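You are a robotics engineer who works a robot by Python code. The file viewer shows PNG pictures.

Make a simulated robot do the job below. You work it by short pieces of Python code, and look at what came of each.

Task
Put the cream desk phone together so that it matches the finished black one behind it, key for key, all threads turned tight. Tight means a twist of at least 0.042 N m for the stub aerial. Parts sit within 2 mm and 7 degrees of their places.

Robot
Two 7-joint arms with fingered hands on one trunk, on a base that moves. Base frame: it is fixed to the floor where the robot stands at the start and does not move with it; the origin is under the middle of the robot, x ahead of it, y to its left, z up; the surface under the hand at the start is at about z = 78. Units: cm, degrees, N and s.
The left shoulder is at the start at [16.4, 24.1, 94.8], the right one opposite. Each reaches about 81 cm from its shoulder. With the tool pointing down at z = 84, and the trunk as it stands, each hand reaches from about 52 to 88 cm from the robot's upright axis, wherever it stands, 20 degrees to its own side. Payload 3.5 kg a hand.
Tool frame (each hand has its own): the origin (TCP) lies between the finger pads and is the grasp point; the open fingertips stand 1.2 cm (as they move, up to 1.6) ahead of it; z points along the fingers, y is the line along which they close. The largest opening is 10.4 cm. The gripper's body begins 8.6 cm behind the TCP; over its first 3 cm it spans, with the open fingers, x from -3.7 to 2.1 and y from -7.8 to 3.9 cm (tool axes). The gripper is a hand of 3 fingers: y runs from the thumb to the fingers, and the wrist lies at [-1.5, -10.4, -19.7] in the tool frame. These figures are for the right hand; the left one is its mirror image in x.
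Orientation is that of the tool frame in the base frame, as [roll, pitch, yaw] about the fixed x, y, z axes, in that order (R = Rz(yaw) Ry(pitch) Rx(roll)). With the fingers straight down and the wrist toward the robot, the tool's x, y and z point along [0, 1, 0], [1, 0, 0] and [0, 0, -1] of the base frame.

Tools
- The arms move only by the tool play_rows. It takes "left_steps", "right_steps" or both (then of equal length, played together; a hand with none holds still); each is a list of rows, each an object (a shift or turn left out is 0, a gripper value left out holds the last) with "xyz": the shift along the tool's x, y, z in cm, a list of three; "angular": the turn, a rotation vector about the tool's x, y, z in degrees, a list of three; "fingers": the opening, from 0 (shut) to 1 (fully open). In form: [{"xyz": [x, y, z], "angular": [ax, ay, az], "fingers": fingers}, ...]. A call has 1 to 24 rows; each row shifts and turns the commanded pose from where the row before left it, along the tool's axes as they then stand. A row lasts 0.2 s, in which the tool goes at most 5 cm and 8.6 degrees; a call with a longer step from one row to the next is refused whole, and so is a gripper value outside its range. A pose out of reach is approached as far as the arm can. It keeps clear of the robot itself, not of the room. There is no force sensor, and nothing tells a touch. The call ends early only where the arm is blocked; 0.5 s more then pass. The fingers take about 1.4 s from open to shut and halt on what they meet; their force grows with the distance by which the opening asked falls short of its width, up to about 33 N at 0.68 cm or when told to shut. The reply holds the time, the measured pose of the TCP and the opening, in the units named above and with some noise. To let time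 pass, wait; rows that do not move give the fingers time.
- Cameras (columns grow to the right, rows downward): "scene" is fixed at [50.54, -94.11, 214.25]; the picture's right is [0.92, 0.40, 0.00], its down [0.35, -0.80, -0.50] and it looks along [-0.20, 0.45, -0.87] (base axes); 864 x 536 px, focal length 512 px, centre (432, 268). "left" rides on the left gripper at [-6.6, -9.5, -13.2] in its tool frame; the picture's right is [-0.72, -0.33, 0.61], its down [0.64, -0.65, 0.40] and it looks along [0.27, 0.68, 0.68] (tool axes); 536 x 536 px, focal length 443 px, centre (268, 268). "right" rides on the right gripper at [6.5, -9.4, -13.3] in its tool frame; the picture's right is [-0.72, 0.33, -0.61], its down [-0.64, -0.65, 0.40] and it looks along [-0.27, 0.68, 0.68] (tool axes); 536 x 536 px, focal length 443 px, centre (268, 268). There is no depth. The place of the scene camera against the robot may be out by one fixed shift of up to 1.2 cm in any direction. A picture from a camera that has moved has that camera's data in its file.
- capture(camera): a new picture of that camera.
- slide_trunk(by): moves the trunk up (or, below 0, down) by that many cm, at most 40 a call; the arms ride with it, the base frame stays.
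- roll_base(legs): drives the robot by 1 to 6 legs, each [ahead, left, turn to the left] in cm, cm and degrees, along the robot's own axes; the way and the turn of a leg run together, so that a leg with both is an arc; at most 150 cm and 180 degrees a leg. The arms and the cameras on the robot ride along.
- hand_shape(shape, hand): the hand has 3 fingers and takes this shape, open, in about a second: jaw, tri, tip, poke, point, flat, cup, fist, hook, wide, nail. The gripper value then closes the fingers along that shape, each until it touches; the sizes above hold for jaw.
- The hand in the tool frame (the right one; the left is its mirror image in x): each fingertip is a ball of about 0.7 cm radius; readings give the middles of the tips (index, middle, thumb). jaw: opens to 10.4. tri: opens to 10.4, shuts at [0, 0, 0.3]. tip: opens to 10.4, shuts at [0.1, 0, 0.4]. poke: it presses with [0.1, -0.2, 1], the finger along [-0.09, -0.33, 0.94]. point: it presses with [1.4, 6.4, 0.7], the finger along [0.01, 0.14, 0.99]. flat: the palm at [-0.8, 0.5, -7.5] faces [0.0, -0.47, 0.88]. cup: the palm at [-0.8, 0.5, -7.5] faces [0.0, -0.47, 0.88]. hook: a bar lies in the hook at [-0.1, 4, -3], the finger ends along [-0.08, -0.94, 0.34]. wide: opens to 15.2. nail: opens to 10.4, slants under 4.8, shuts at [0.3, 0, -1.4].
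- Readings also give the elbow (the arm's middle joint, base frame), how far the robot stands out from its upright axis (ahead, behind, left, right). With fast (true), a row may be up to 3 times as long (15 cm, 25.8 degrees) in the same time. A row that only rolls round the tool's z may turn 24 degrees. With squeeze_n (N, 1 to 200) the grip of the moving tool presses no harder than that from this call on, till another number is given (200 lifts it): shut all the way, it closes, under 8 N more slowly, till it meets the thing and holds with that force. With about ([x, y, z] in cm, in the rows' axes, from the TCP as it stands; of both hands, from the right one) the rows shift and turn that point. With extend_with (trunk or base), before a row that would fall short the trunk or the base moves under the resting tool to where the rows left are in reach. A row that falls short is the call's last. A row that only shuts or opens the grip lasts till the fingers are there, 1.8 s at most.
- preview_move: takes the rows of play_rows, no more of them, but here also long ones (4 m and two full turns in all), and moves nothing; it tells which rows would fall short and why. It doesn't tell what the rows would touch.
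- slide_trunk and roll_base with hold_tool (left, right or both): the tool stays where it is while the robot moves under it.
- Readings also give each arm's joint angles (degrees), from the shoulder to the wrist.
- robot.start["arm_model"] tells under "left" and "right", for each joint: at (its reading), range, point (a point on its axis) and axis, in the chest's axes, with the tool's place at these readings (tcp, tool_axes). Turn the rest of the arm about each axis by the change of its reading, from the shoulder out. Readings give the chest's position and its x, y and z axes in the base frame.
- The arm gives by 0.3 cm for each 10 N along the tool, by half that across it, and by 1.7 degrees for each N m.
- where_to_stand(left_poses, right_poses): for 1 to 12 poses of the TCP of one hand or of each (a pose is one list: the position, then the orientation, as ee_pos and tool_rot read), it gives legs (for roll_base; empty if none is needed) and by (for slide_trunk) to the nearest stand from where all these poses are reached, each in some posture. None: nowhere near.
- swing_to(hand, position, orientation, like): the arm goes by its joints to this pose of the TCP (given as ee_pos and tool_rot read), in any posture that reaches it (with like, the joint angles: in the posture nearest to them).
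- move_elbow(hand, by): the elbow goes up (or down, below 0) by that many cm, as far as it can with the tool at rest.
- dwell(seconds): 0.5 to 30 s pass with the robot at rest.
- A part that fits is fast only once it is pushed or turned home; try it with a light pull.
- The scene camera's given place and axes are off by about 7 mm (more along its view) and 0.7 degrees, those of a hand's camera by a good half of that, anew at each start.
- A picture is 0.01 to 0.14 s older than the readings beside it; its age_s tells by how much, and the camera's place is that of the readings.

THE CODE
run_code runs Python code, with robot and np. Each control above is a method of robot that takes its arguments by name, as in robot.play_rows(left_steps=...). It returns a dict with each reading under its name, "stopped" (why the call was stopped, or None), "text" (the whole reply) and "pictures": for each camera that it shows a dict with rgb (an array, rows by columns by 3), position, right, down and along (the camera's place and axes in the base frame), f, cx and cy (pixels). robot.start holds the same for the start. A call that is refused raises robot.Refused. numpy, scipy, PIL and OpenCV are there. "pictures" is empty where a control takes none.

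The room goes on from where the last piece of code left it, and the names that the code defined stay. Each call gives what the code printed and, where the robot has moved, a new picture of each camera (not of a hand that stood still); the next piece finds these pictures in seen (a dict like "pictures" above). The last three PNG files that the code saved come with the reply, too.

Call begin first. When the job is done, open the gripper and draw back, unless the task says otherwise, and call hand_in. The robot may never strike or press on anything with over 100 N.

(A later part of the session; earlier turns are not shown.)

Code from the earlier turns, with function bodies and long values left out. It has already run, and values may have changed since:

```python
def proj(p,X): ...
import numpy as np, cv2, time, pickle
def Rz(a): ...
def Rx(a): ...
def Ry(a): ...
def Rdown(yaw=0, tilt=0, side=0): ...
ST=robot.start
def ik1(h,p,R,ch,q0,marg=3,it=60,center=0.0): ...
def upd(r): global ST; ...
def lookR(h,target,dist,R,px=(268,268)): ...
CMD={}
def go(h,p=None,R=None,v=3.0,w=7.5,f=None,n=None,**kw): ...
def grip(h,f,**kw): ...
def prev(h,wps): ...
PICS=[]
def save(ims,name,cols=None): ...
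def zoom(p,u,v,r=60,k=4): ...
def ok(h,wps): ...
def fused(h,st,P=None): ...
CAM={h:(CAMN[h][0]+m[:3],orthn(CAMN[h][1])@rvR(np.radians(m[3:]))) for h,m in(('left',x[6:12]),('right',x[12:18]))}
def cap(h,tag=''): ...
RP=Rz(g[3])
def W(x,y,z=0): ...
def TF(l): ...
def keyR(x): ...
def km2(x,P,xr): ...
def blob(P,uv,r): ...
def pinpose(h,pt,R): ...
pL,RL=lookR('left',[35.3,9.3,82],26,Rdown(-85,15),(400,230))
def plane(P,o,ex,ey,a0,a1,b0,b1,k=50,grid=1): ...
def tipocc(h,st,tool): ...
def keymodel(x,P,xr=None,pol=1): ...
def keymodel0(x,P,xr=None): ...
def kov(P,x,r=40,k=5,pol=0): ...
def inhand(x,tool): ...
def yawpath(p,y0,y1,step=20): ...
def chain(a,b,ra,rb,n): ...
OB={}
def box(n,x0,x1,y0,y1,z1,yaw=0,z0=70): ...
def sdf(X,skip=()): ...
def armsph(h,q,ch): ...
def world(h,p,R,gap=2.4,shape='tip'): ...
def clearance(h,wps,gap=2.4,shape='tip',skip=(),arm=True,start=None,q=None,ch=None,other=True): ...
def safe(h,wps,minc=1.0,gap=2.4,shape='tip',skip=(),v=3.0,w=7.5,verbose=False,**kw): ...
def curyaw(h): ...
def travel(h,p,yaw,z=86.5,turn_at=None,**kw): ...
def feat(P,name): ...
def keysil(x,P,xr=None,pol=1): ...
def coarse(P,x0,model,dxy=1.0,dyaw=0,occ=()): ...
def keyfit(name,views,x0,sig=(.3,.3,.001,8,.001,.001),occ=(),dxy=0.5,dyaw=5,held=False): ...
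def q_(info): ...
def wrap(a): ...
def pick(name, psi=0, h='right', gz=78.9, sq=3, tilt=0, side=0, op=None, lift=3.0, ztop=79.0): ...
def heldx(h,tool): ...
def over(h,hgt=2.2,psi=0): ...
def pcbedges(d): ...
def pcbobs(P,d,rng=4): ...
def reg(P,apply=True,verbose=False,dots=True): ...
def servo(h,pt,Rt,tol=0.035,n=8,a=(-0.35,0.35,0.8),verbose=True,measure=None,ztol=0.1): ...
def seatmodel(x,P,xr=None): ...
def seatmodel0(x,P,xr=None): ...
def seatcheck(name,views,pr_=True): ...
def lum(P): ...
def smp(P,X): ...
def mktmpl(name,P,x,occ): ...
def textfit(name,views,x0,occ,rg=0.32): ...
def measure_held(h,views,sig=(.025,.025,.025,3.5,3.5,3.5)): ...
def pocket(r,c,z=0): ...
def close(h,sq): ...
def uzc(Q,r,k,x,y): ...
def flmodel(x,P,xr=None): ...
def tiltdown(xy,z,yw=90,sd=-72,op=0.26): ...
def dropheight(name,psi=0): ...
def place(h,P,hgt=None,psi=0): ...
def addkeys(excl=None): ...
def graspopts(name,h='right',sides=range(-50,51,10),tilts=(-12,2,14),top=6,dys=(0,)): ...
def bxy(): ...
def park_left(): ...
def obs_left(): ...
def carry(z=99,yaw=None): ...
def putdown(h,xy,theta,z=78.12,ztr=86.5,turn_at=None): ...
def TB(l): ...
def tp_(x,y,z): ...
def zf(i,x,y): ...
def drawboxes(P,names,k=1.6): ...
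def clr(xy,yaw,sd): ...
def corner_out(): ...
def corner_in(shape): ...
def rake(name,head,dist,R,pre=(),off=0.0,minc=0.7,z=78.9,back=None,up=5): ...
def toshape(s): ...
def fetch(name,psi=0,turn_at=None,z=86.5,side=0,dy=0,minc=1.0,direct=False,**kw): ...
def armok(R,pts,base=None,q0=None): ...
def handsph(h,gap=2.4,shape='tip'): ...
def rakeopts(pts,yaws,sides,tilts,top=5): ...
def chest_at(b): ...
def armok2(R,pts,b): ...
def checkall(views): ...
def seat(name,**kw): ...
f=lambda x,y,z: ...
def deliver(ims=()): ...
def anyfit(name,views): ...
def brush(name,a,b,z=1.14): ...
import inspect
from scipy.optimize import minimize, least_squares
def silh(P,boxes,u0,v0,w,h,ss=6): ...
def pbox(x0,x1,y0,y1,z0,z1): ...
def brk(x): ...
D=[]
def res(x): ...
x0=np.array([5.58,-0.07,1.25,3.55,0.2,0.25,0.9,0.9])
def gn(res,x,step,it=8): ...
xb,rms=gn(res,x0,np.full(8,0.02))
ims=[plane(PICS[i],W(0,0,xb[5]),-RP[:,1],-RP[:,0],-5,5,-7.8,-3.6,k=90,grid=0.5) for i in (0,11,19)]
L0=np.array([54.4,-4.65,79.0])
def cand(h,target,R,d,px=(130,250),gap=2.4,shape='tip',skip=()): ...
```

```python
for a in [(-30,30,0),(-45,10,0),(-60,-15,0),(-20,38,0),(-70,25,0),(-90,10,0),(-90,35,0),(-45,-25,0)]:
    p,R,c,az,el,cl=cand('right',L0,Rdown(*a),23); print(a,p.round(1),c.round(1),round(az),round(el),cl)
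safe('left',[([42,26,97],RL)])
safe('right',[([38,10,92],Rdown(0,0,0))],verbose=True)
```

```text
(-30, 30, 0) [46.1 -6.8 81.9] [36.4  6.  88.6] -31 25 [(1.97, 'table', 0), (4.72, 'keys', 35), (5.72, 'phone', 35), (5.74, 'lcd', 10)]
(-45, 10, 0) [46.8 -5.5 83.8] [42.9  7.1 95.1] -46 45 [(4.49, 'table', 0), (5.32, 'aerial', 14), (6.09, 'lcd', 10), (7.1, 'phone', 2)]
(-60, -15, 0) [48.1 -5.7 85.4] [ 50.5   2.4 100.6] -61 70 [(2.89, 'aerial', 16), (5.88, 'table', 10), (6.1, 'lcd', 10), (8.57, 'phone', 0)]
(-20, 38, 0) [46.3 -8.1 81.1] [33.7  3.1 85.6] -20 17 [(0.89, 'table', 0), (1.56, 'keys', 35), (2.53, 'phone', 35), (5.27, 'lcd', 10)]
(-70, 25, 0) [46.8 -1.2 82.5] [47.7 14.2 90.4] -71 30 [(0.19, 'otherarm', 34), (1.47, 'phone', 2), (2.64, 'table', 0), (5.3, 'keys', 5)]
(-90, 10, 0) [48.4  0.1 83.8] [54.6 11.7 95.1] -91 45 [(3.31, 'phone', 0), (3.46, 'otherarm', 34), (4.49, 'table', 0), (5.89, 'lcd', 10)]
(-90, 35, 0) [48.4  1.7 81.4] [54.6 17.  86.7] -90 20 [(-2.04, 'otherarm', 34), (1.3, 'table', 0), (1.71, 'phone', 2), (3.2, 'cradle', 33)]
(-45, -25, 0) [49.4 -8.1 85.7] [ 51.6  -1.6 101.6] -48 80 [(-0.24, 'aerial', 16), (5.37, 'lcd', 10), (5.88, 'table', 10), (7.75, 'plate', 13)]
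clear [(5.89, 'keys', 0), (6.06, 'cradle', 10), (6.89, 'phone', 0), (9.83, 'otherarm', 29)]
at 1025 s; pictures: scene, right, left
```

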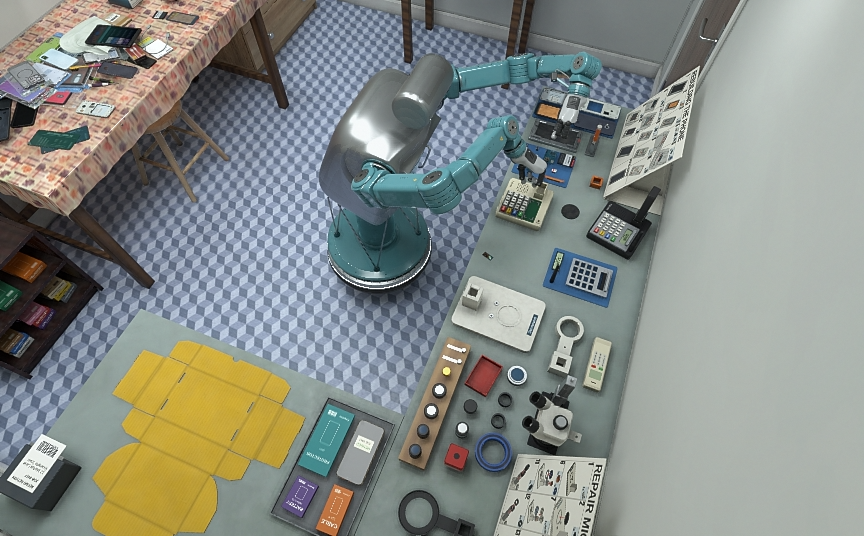

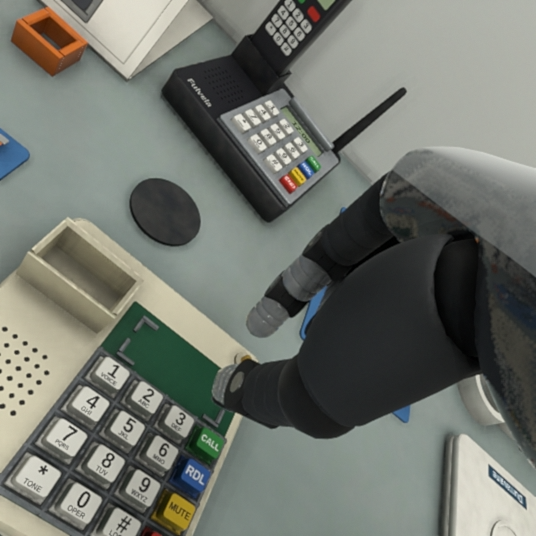

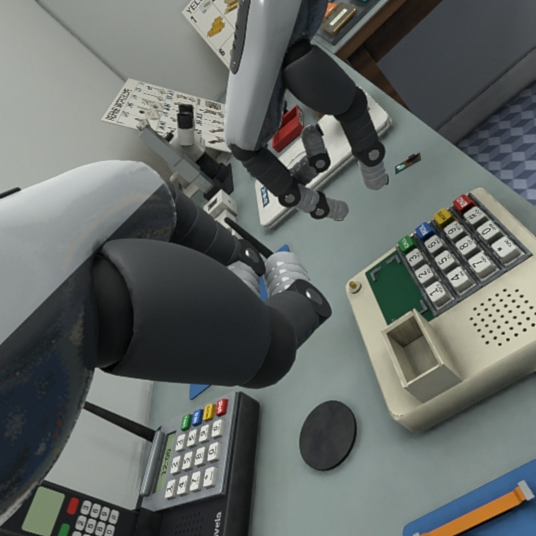

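```python
go('right',[35,10,93],Rdown(0,0,0))
PROF={}
def prof(tag):
    upd(robot.dwell(seconds=0.8)); P=cap('left',tag); p,R=fused('right',ST); PROF[tag]=(P,p,R,ST['right_fingertips'],ST['right_finger_gap'])
    print(tag,ST['right_finger_gap'],ST['right_fingertips'])
    return plane(P,p,R[:,1],R[:,2],-9,9,-11,3,k=35,grid=1)
ims=[]
grip('right',0.665); ims.append(prof('tip69'))
upd(robot.hand_shape(shape='jaw',hand='right')); ims.append(prof('jawopen'))
grip('right',0.665); ims.append(prof('jaw69'))
upd(robot.hand_shape(shape='wide',hand='right')); grip('right',0.70); ims.append(prof('wide70'))
upd(robot.hand_shape(shape='nail',hand='right')); grip('right',0.665); ims.append(prof('nail69'))
grip('right',0.22); ims.append(prof('nail23'))
save(ims,'a.png',2)
```

```text
tip69 6.47 [[-0.01, 4.22, 0.24], [-0.9, -0.43, -4.65], [0.05, -4.26, 0.3]]
jawopen 10.26 [[0.71, 5.47, 0.35], [-1.07, 5.9, 0.43], [0.02, -6.0, 0.28]]
jaw69 6.85 [[0.6, 4.18, 0.43], [-1.08, 4.19, 0.48], [-0.06, -4.32, 0.24]]
wide70 11.1 [[0.58, 5.7, 0.25], [-1.12, 6.1, 0.37], [-0.06, -6.13, 0.0]]
nail69 6.98 [[0.03, 4.07, 0.16], [-0.89, -0.35, -4.67], [-0.28, -4.18, 0.21]]
nail23 2.35 [[0.19, 1.85, -1.46], [-0.91, -0.39, -4.8], [0.24, -2.06, -1.52]]
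at 1044 s; pictures: scene, right, a.png
```

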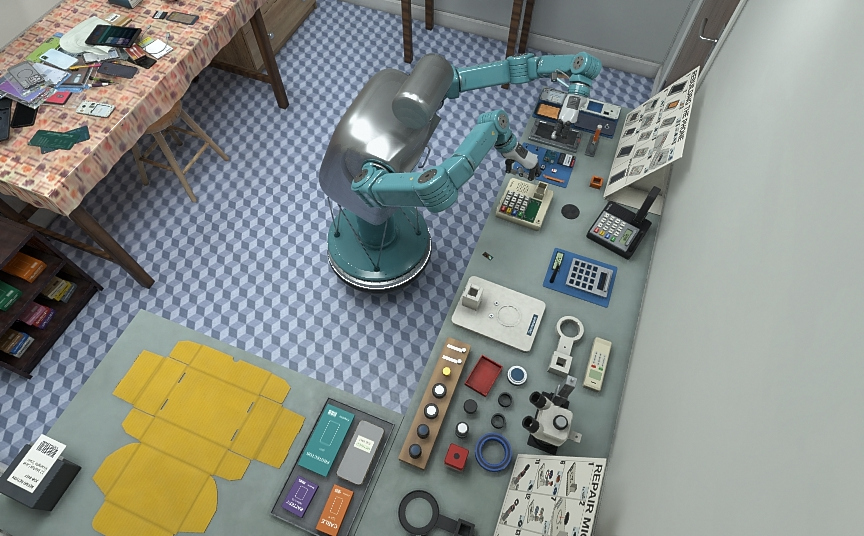

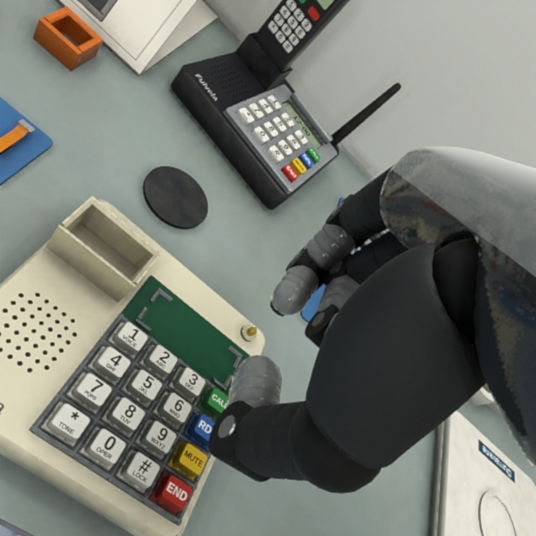

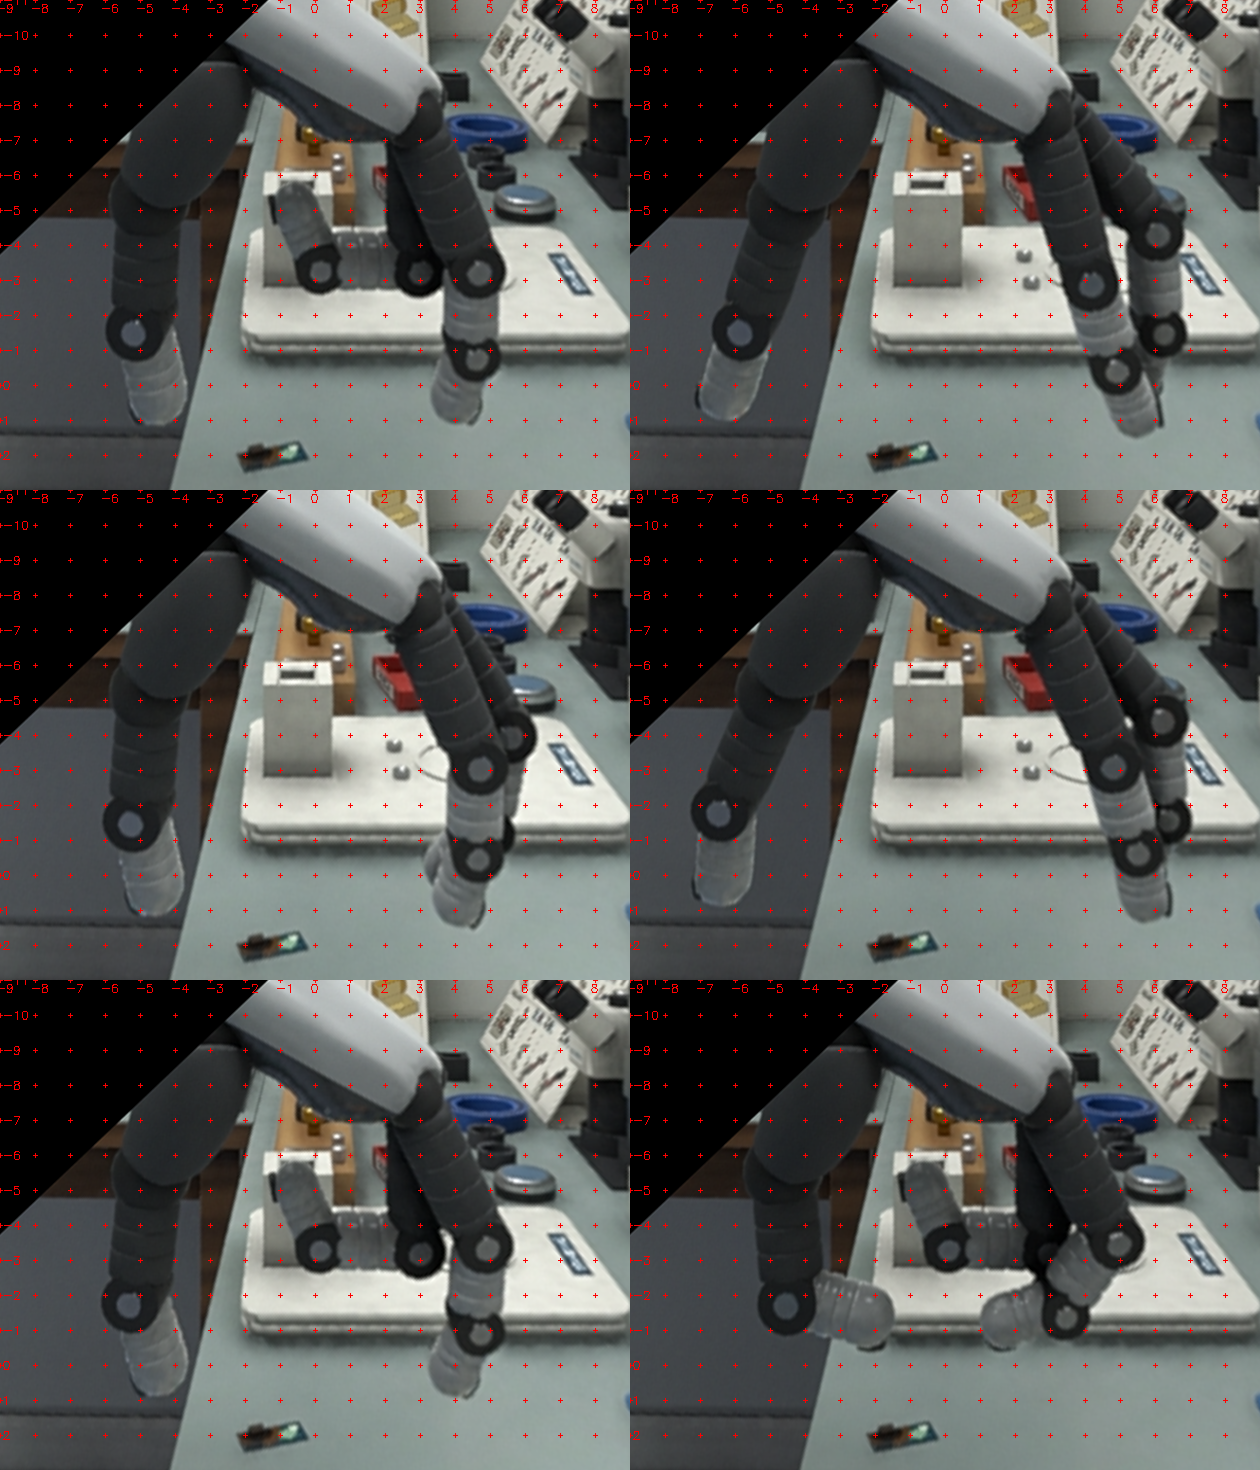

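```python
ims=[]
for i in (0,1,2,3,8,10,11,12,14,17,18,19):
    u,v=proj(PICS[i],np.array([41.6,17.3,82.5])); ims.append(zoom(PICS[i],u,v,80,2.5) if 0<u<536 and 0<v<536 else np.zeros((400,400,3),np.uint8))
save([cv2.resize(i,(400,400)) for i in ims],'a.png',4)
ims=[plane(PICS[i],W(0,0,2.4),-RP[:,1],-RP[:,0],-12,-4,-9,-3.5,k=60,grid=0.5) for i in (0,2,3,10,11,19)]
save(ims,'b.png',3)
```

```text
at 1044 s; pictures: a.png, b.png
```

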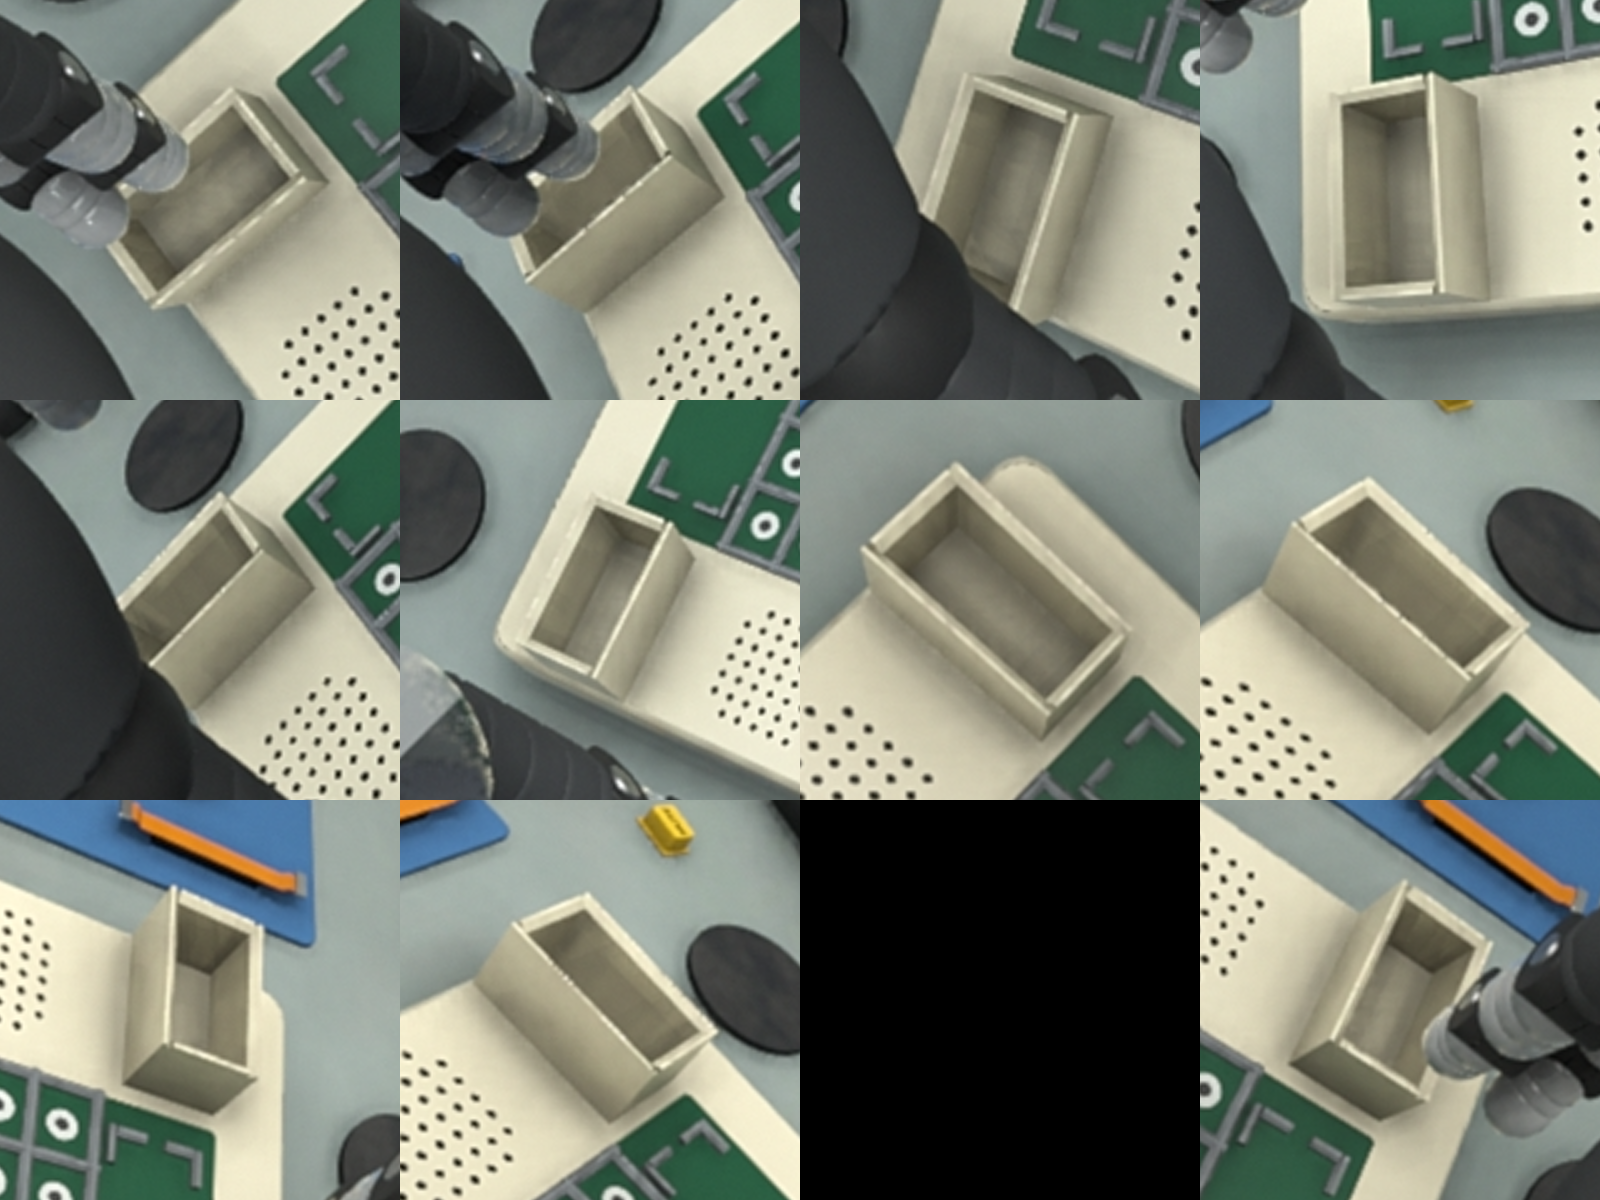

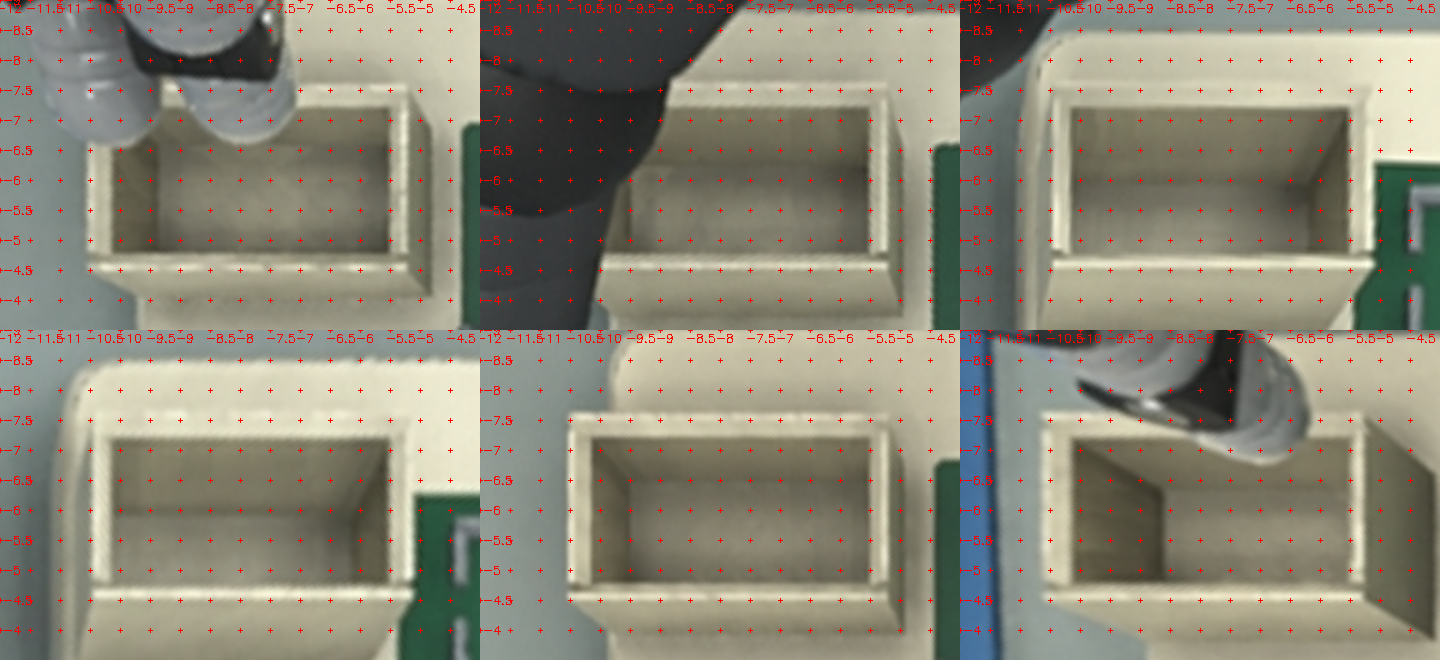

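```python
upd(robot.hand_shape(shape='tip',hand='right')); grip('right',0.1)
safe('left',[([42,30,100],RL)])
LV=[]
def lookat(h,target,R,d,px=None,tag='',via=None,minc=1.5,**kw):
    px=px or ((130,250) if h=='right' else (400,230))
    p,R=lookR(h,np.array(target,float),d,R,px)
    safe(h,(via or [])+[(p,R)],minc=minc,**kw); upd(robot.dwell(seconds=0.5)); return cap(h,tag)
LV.append(lookat('right',L0,Rdown(-30,28,0),23,tag='lcd',via=[([45,-4,92],Rdown(-30,28,0))]))
LV.append(lookat('right',L0,Rdown(-60,-15,0),23.5,tag='lcd',via=[([46,-5,88],Rdown(-45,10,0))]))
LV.append(lookat('right',L0,Rdown(-85,12,0),23,tag='lcd',via=[([48,-2,88],Rdown(-85,12,0))]))
ims=[]
for P in LV:
    u,v=proj(P,L0); ims.append(zoom(P,u,v,100,4))
save(ims,'a.png',2); save([P['rgb'] for P in LV],'b.png',3)
```

```text
at 1056 s; pictures: scene, right, left, a.png, b.png
```

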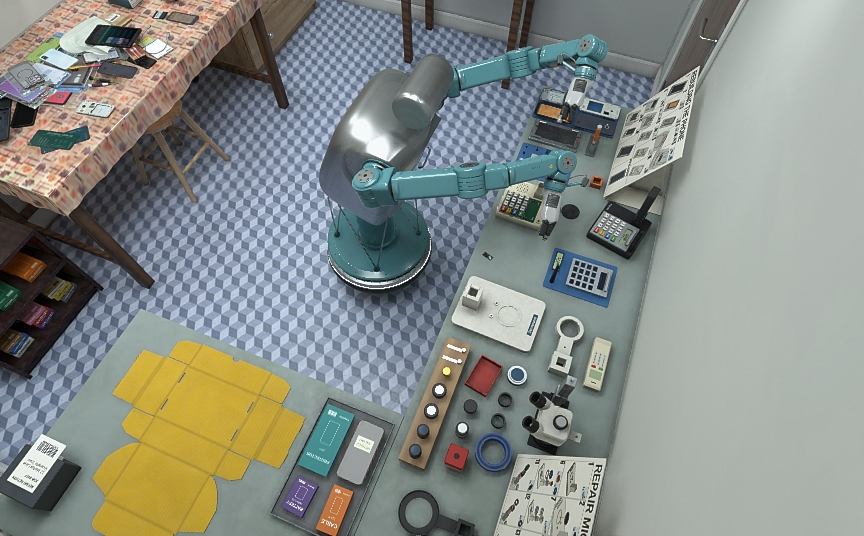

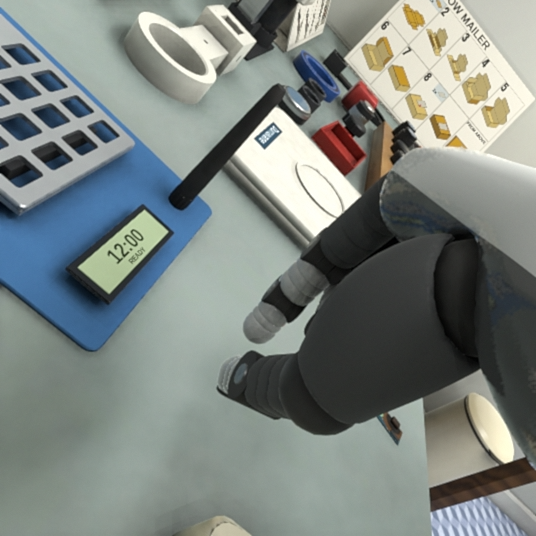

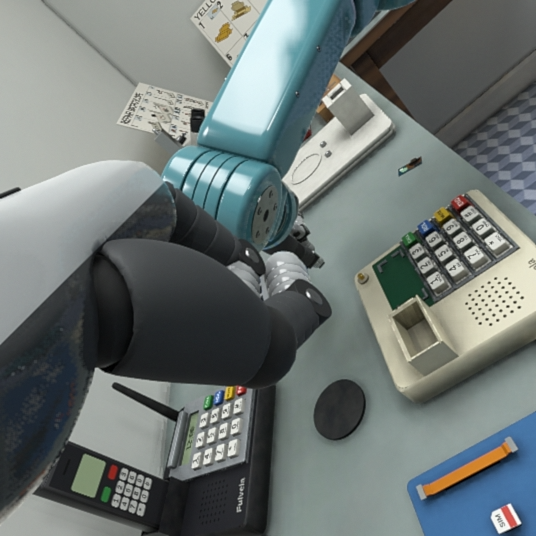

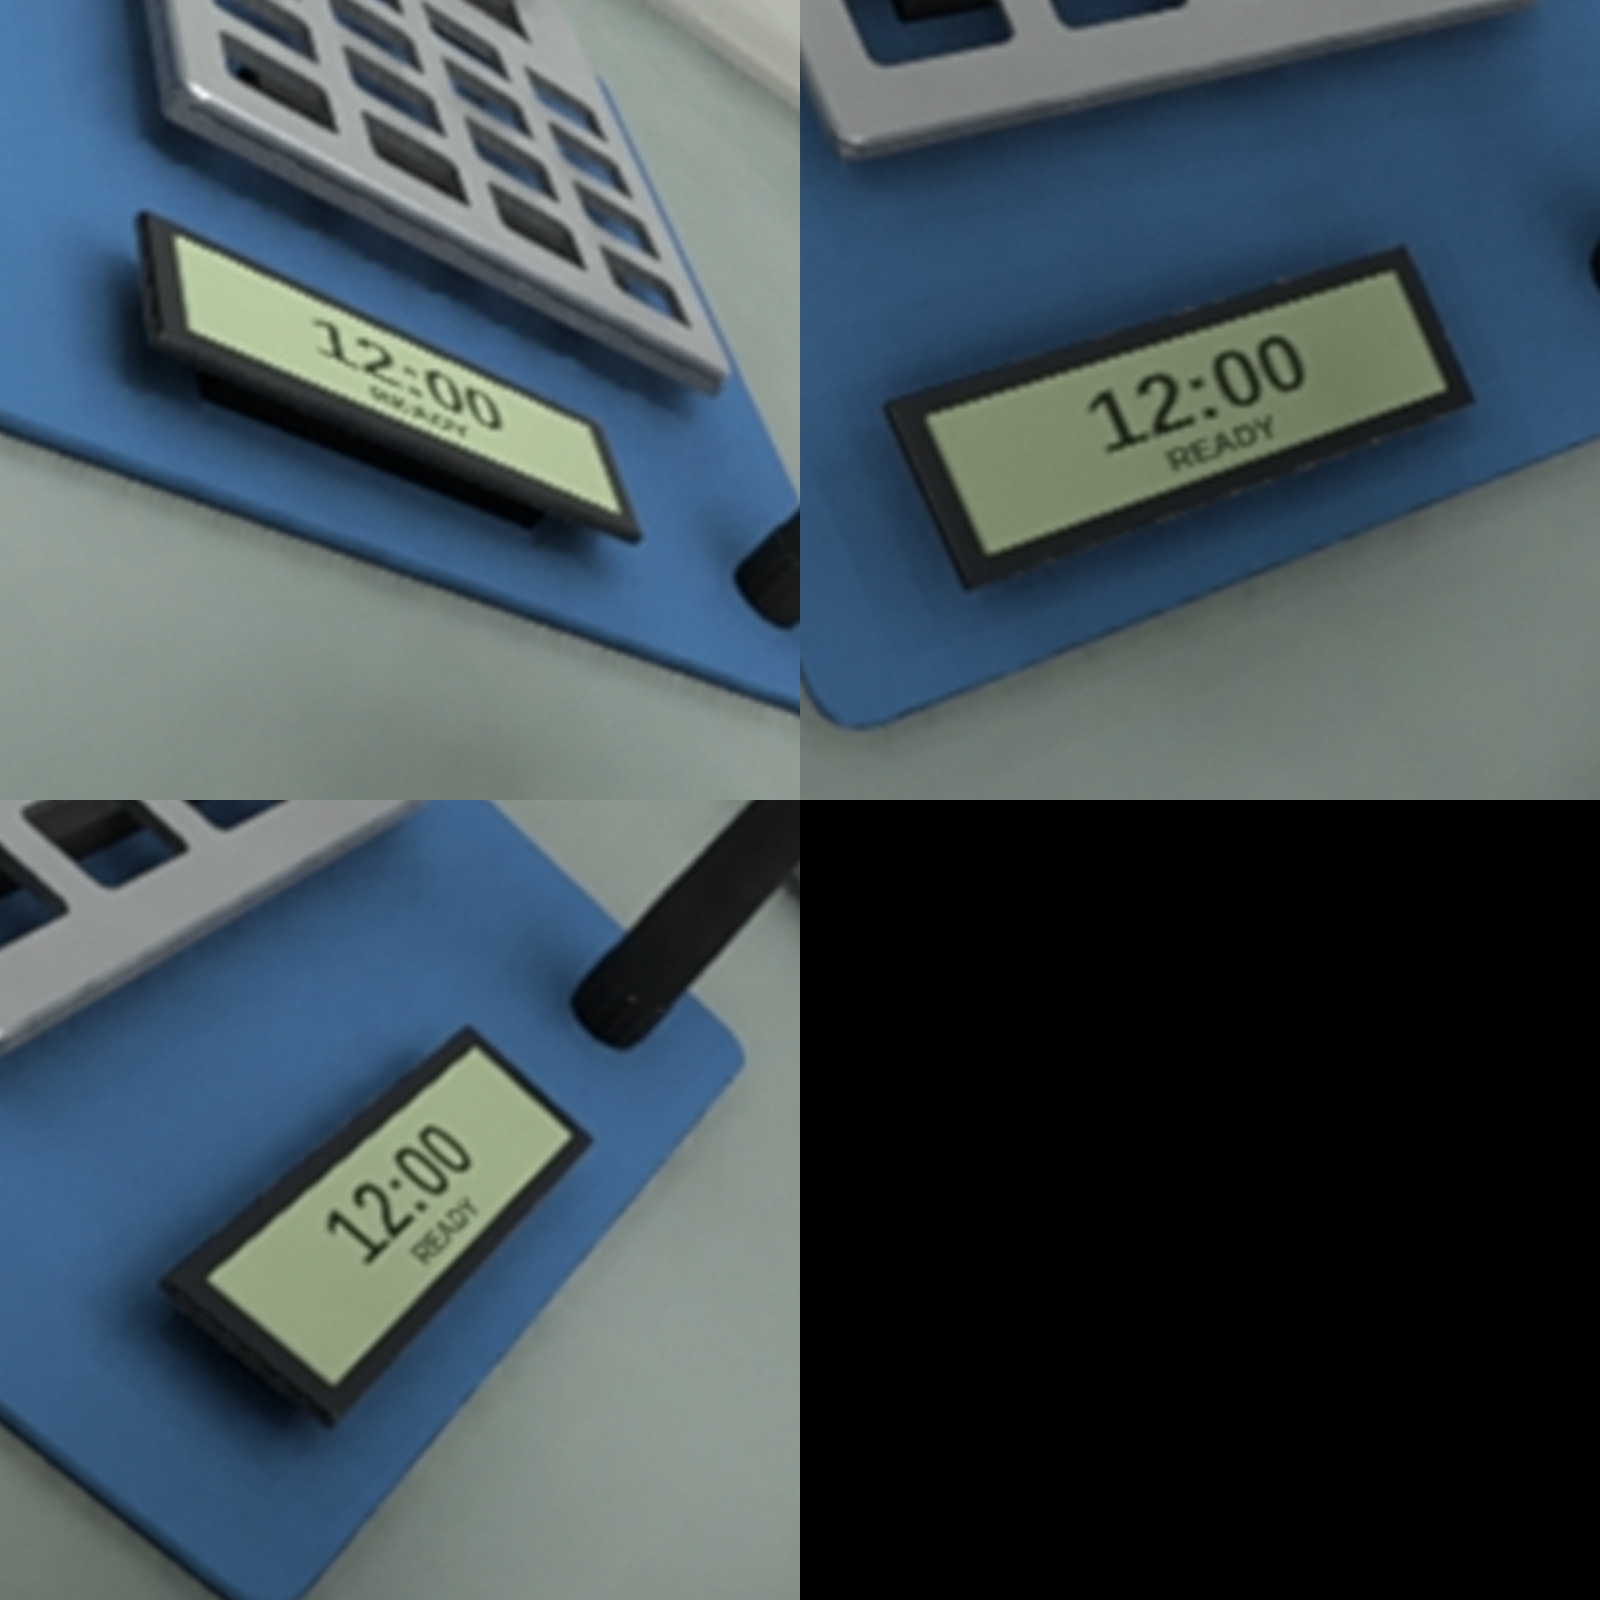

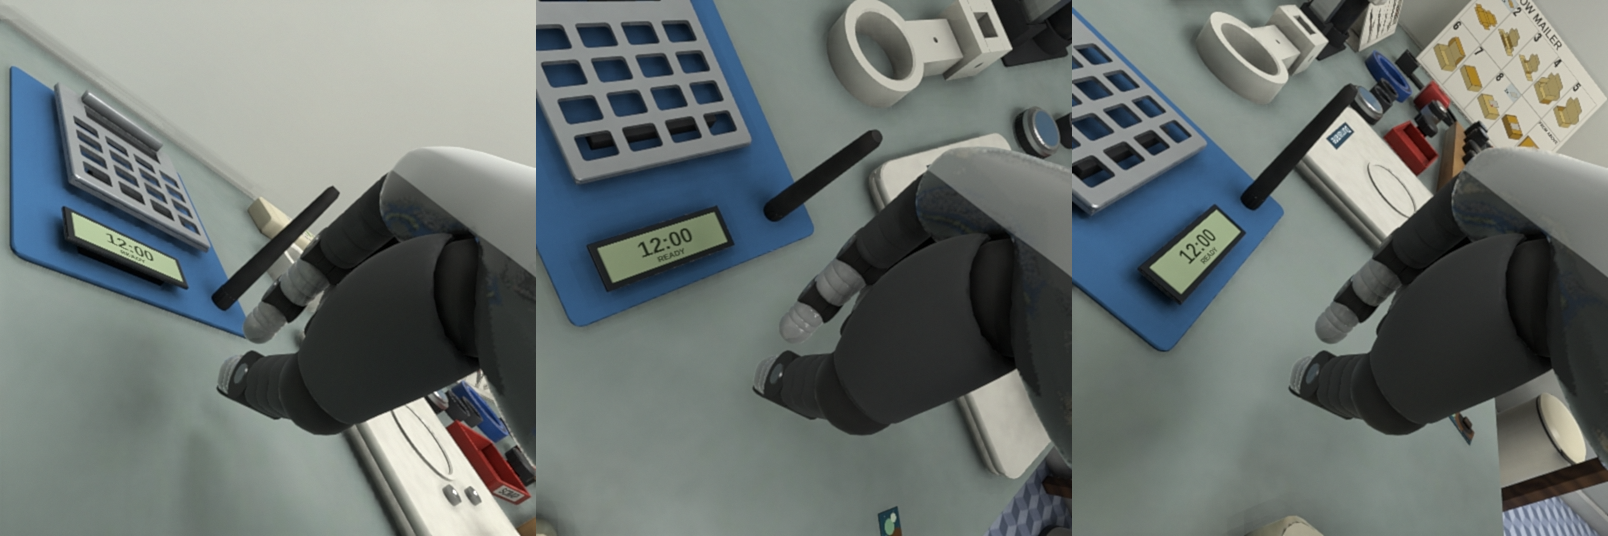

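```python
from scipy.ndimage import map_coordinates, gaussian_filter
def lum(P):
    if 'lum' not in P: P['lum']=gaussian_filter(P['rgb'].astype(np.float32).mean(2),0.6)
    return P['lum']
def snap(P,X,Xo,pol,rng=3,thr=6,img=None):
    # X points (n,3); Xo = points a bit 'outward'; tangents from neighbours are not needed: pass Xo=(Xout,Xtan)
    a=proj(P,X); t=proj(P,Xo[1])-a; t/=np.linalg.norm(t,axis=1,keepdims=True); n=np.stack([-t[:,1],t[:,0]],1)
    n*=np.sign(((proj(P,Xo[0])-a)*n).sum(1))[:,None]
    s=np.arange(-rng-1,rng+1.01,0.25); q=a[:,None,:]+s[None,:,None]*n[:,None,:]
    I=map_coordinates(lum(P) if img is None else img,[q[...,1]-.5,q[...,0]-.5],order=1,mode='nearest')
    g=(I[:,4:]-I[:,:-4]); g=np.abs(g) if pol==0 else g*pol; ss=s[2:-2]
    k=g.argmax(1); good=(g.max(1)>thr)&(k>1)&(k<len(ss)-2)&(a.min(1)>4)&(a.max(1)<532)
    d=np.zeros(len(a))
    for i in range(len(a)):
        w=np.clip(g[i]-0.5*g[i,k[i]],0,None)*(np.abs(ss-ss[k[i]])<1.6); d[i]=(w*ss).sum()/(w.sum()+1e-9)
    return a+d[:,None]*n,n,good
def rect_e(hx,hy,z=0,cx=0,cy=0,m=0.12,st=0.15,sides='fnlr'):
    X=[];N=[];T=[]
    for s,(ax,sg) in dict(f=(0,1),n=(0,-1),l=(1,1),r=(1,-1)).items():
        if s not in sides: continue
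        h=(hx,hy); L=h[1-ax]-m; 
        for t in np.linspace(-1,1,max(3,int(round(2*({0:3.0,1:1.0}[ax] if st is None else st[ax] if hasattr(st,'__len__') else 1)))) if st is None or hasattr(st,'__len__') else 12)*L:
            p=np.zeros(3);p[ax]=sg*h[ax];p[1-ax]=t;n=np.zeros(3);n[ax]=sg;tt=np.zeros(3);tt[1-ax]=1
            X.append(p+[cx,cy,z]);N.append(n);T.append(tt)
    return np.array(X),np.array(N),np.array(T)
def fit2(views,model,x0,sig,rngs=(6,3,2,1.5),mask=None,thr=6,fs=0.4):
    # model(x,P)-> list of (X,N,T,pol) in base frame
    x=np.array(x0,float);x0=x.copy();sig=np.array(sig,float)
    for rng in rngs:
        M=[]
        for P in views:
            for j,(X,N,T,pol) in enumerate(model(x,P)):
                q,n,g=snap(P,X,(X+0.05*N,X+0.05*T),pol,rng,thr)
                if mask is not None: g&=mask(P,X)
                M.append((q,n,g))
        def rs(x):
            r=[];i=0
            for P in views:
                for X,N,T,pol in model(x,P):
                    q,n,g=M[i];i+=1;r.append(((proj(P,X)-q)*n).sum(1)[g])
            return np.concatenate(r)
        s=least_squares(lambda x:np.r_[rs(x),0.3*(x-x0)/sig],x,loss='soft_l1',f_scale=fs,x_scale=sig);x=s.x
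    r=rs(x);return x,float(np.sqrt(np.median(r**2))*1.48),len(r)
def R3(x): return Rz(x[3])@Ry(x[4])@Rx(x[5])
def tf(x,E,pol): R=R3(x);return (E[0]@R.T+x[:3],E[1]@R.T,E[2]@R.T,pol)
def mscr(x,P): return [tf(x,rect_e(x[6],x[7],st=(15,6)),-1)]
for V in ([LV[0],LV[1]],[LV[1],LV[2]],LV,[PICS[32],PICS[33]],LV+[PICS[32],PICS[33],PICS[35]]):
    x,r,n=fit2(V,mscr,[54.4,-4.65,79.15,1.7,0,0,0.95,3.1],[.5,.5,.5,3,.01,.01,.3,.3],rngs=(10,6,4,3,2)); print(x.round(3),round(r,2),n)
xl=x
ims=[plane(P,xl[:3],-R3(xl)[:,1],-R3(xl)[:,0],-4.5,4.5,-2,2,k=80,grid=0.5) for P in LV+[PICS[32]]]
save(ims,'a.png',2)
```

```text
[54.289 -4.598 79.348  1.529 -0.002 -0.     0.887  3.13 ] 0.09 168
[54.314 -4.663 79.159  1.533  0.    -0.002  0.893  3.16 ] 0.25 168
[54.292 -4.595 79.344  1.516 -0.002  0.001  0.885  3.124] 0.13 240
[54.275 -4.663 79.283  1.583 -0.     0.     0.89   3.135] 0.1 167
[54.301 -4.654 79.27   1.467 -0.    -0.002  0.888  3.143] 0.57 479
at 1056 s; pictures: a.png
```

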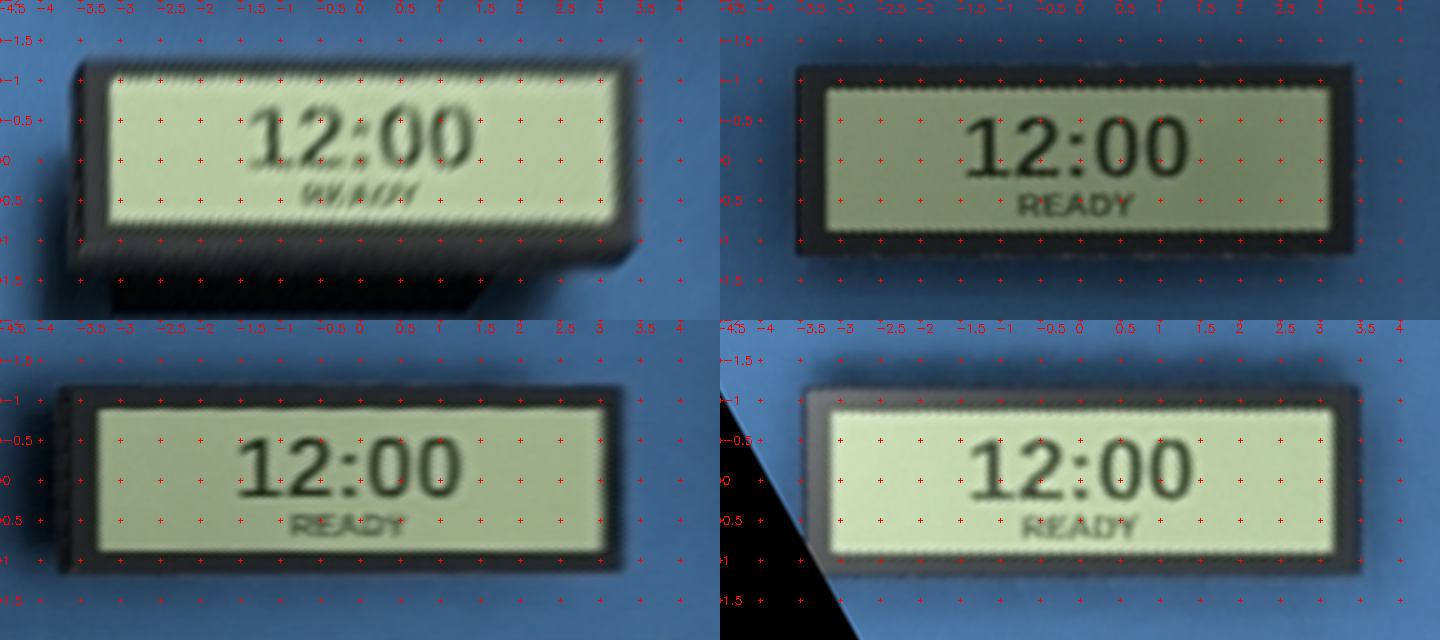

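```python
AV=LV+[PICS[32],PICS[33],PICS[34]]
def cyl_e(P,c,zs,rs,ax=np.array([0,0,1.])):
    X=[];N=[];T=[]
    for z,r in zip(zs,rs):
        o=c+ax*z; v=o-np.array(P['position']); n=np.cross(ax,v); n/=np.linalg.norm(n)
        for s in(-1,1): X.append(o+s*r*n);N.append(s*n);T.append(ax)
    return np.array(X),np.array(N),np.array(T)
zs=np.linspace(1.5,9,12)
def maer(x,P): return [cyl_e(P,np.array([x[0],x[1],78.2]),zs,x[2]+x[3]*(zs-5))+(1,)]
xa,r,n=fit2([LV[0],LV[1],LV[2],PICS[33]],maer,[54.5,-11.85,0.5,-0.01],[.5,.5,.2,.05],rngs=(8,5,3,2)); print(xa.round(3),r,n)
ims=[]
for P in LV+[PICS[33],PICS[34]]:
    o=np.array([xa[0],xa[1],78.0]); v=o-np.array(P['position']); e=np.cross(v,[0,0,1.]); e/=np.linalg.norm(e)
    ims.append(plane(P,o,e,[0,0,-1.],-1.5,1.5,-11.5,1.5,k=80,grid=0.5))
save(ims,'a.png',5)
```

```text
[ 54.515 -11.864   0.539  -0.029] 0.33896374135623714 95
at 1056 s; pictures: a.png
```

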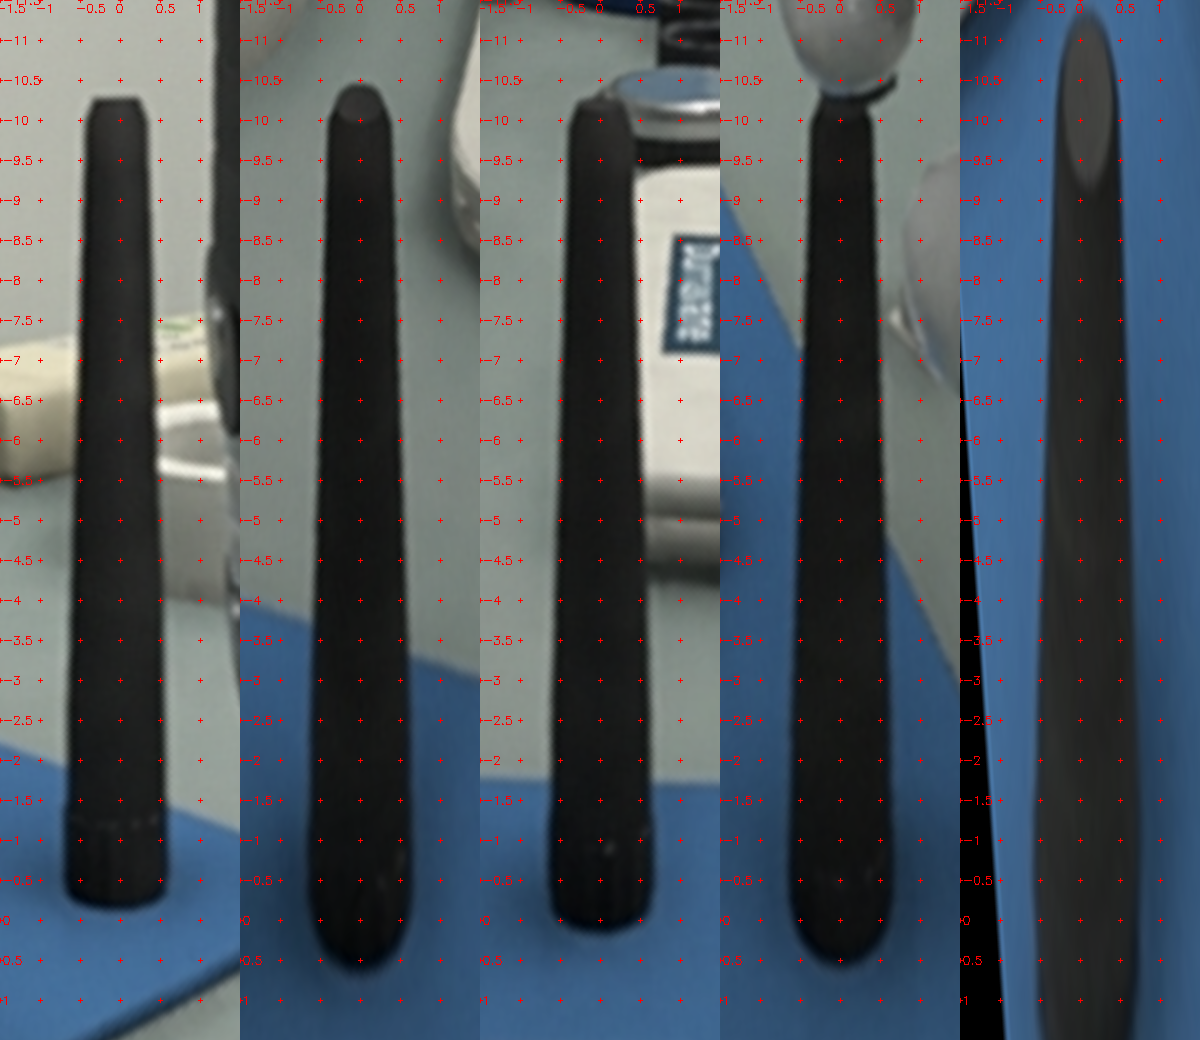

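```python
def handsph(h,gap=2.4,shape='tip',_old=handsph):
    if gap<5 or shape not in('tip','jaw','wide'): return _old(h,gap,shape)
    yt=-(gap/2+0.82); yi=gap/2+0.72; u=np.clip((gap-6.9)/3.5,-0.6,1.3)
    xi=0.0 if shape=='tip' else 0.6
    S=[chain([0,yt,.3],[.1,yt-.72+.9*max(u,0),-1.5],.8,.87,4),chain([.1,yt-.72+.9*max(u,0),-1.5],[.6,-4.5-.2*u,-5.1],.87,1.2,6),chain([.6,-4.5-.2*u,-5.1],[.9,-3.3,-7.2],1.2,1.65,4),chain([.9,-3.3,-7.2],[.9,-2.4,-9],1.65,1.8,3),
       chain([xi,yi,.33],[xi+.1,yi+.5-.75*max(u,0),-.7],.7,.75,3),chain([xi+.1,yi+.5-.75*max(u,0),-.7],[xi*.5+.5,4.85,-3.2],.75,.8,4),chain([xi*.5+.5,4.85,-3.2],[.9,3,-7.6],.8,.95,6)]
    if shape=='tip': S+=[chain([-.9,-.4,-4.7],[-.9,.2,-3.2],.75,.75,3),chain([-.9,.2,-3.2],[-1,3,-3.2],.75,.8,4),chain([-1,3,-3.2],[-1.3,3.1,-7.6],.8,1,5)]
    else: S+=[chain([-1.1,yi,.42],[-1.1,yi+.75-.2*max(u,0),-1.3],.7,.78,3),chain([-1.1,yi+.75-.2*max(u,0),-1.3],[-1.2,5.7+.7*u,-4.2],.78,.85,4),chain([-1.2,5.7+.7*u,-4.2],[-1.3,3.3,-7.8],.85,1,5)]
    B=_old('right',2.4,'tip'); B=B[B[:,2]<-8.2]
    S=np.vstack(S+[B])
    if h=='left': S[:,0]*=-1
    return S
ims=[]
for tag,g,sh in(('tip69',6.9,'tip'),('jawopen',10.3,'jaw')):
    P,p,R,_,_=PROF[tag]; im=P['rgb'].copy(); im=cv2.resize(im,None,fx=2,fy=2)
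    for s in handsph('right',g,sh):
        X=p+R@s[:3]; u,v=proj(P,X); rr=P['f']*s[3]/((X-P['position'])@P['along']); cv2.circle(im,(int(2*u),int(2*v)),int(2*rr),(255,0,0),1)
    ims.append(im[:700,300:])
save(ims,'a.png',2)
LC=np.array([54.29,-4.63,79.15]); LY=1.53
box('aerial',53.87,55.17,-12.51,-11.21,82); box('aerial2',54.0,55.04,-12.38,-11.34,88.3)
OB['cradle']=(W(6.05,7.85,0.6),np.array([1.55,2.65,2.0]),RP)
for s in(-40,-30,-20,0,20,30,40):
    R=Rdown(90+LY,0,s); p=LC+[0,0,0.1]-R@np.array([0,-0.05,0.33])
    print(s,p.round(2),clearance('right',[(p,R)],start=(p,R),gap=7.7,skip=('lcd','table'),arm=False), )
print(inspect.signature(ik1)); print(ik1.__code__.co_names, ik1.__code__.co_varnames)
```

```text
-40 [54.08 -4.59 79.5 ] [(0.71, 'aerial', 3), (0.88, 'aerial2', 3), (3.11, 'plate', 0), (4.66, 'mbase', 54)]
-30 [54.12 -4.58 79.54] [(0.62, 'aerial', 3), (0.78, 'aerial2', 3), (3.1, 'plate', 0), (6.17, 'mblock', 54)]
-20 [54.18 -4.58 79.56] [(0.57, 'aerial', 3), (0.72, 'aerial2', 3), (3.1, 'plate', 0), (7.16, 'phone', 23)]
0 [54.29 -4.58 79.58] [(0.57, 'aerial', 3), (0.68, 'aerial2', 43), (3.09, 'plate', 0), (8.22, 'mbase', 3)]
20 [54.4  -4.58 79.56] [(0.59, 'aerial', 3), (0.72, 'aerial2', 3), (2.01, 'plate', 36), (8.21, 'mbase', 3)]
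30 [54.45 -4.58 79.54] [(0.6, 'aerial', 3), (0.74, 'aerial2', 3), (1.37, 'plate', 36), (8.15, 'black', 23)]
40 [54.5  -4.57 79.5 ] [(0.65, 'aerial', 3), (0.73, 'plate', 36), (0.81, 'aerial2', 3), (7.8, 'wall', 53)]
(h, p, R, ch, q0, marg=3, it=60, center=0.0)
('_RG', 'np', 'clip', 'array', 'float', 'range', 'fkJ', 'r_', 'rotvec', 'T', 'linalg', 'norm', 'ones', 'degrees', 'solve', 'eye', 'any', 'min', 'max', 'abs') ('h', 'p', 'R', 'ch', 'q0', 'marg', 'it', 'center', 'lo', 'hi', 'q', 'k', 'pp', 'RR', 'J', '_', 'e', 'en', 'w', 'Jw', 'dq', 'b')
at 1056 s; pictures: a.png
```

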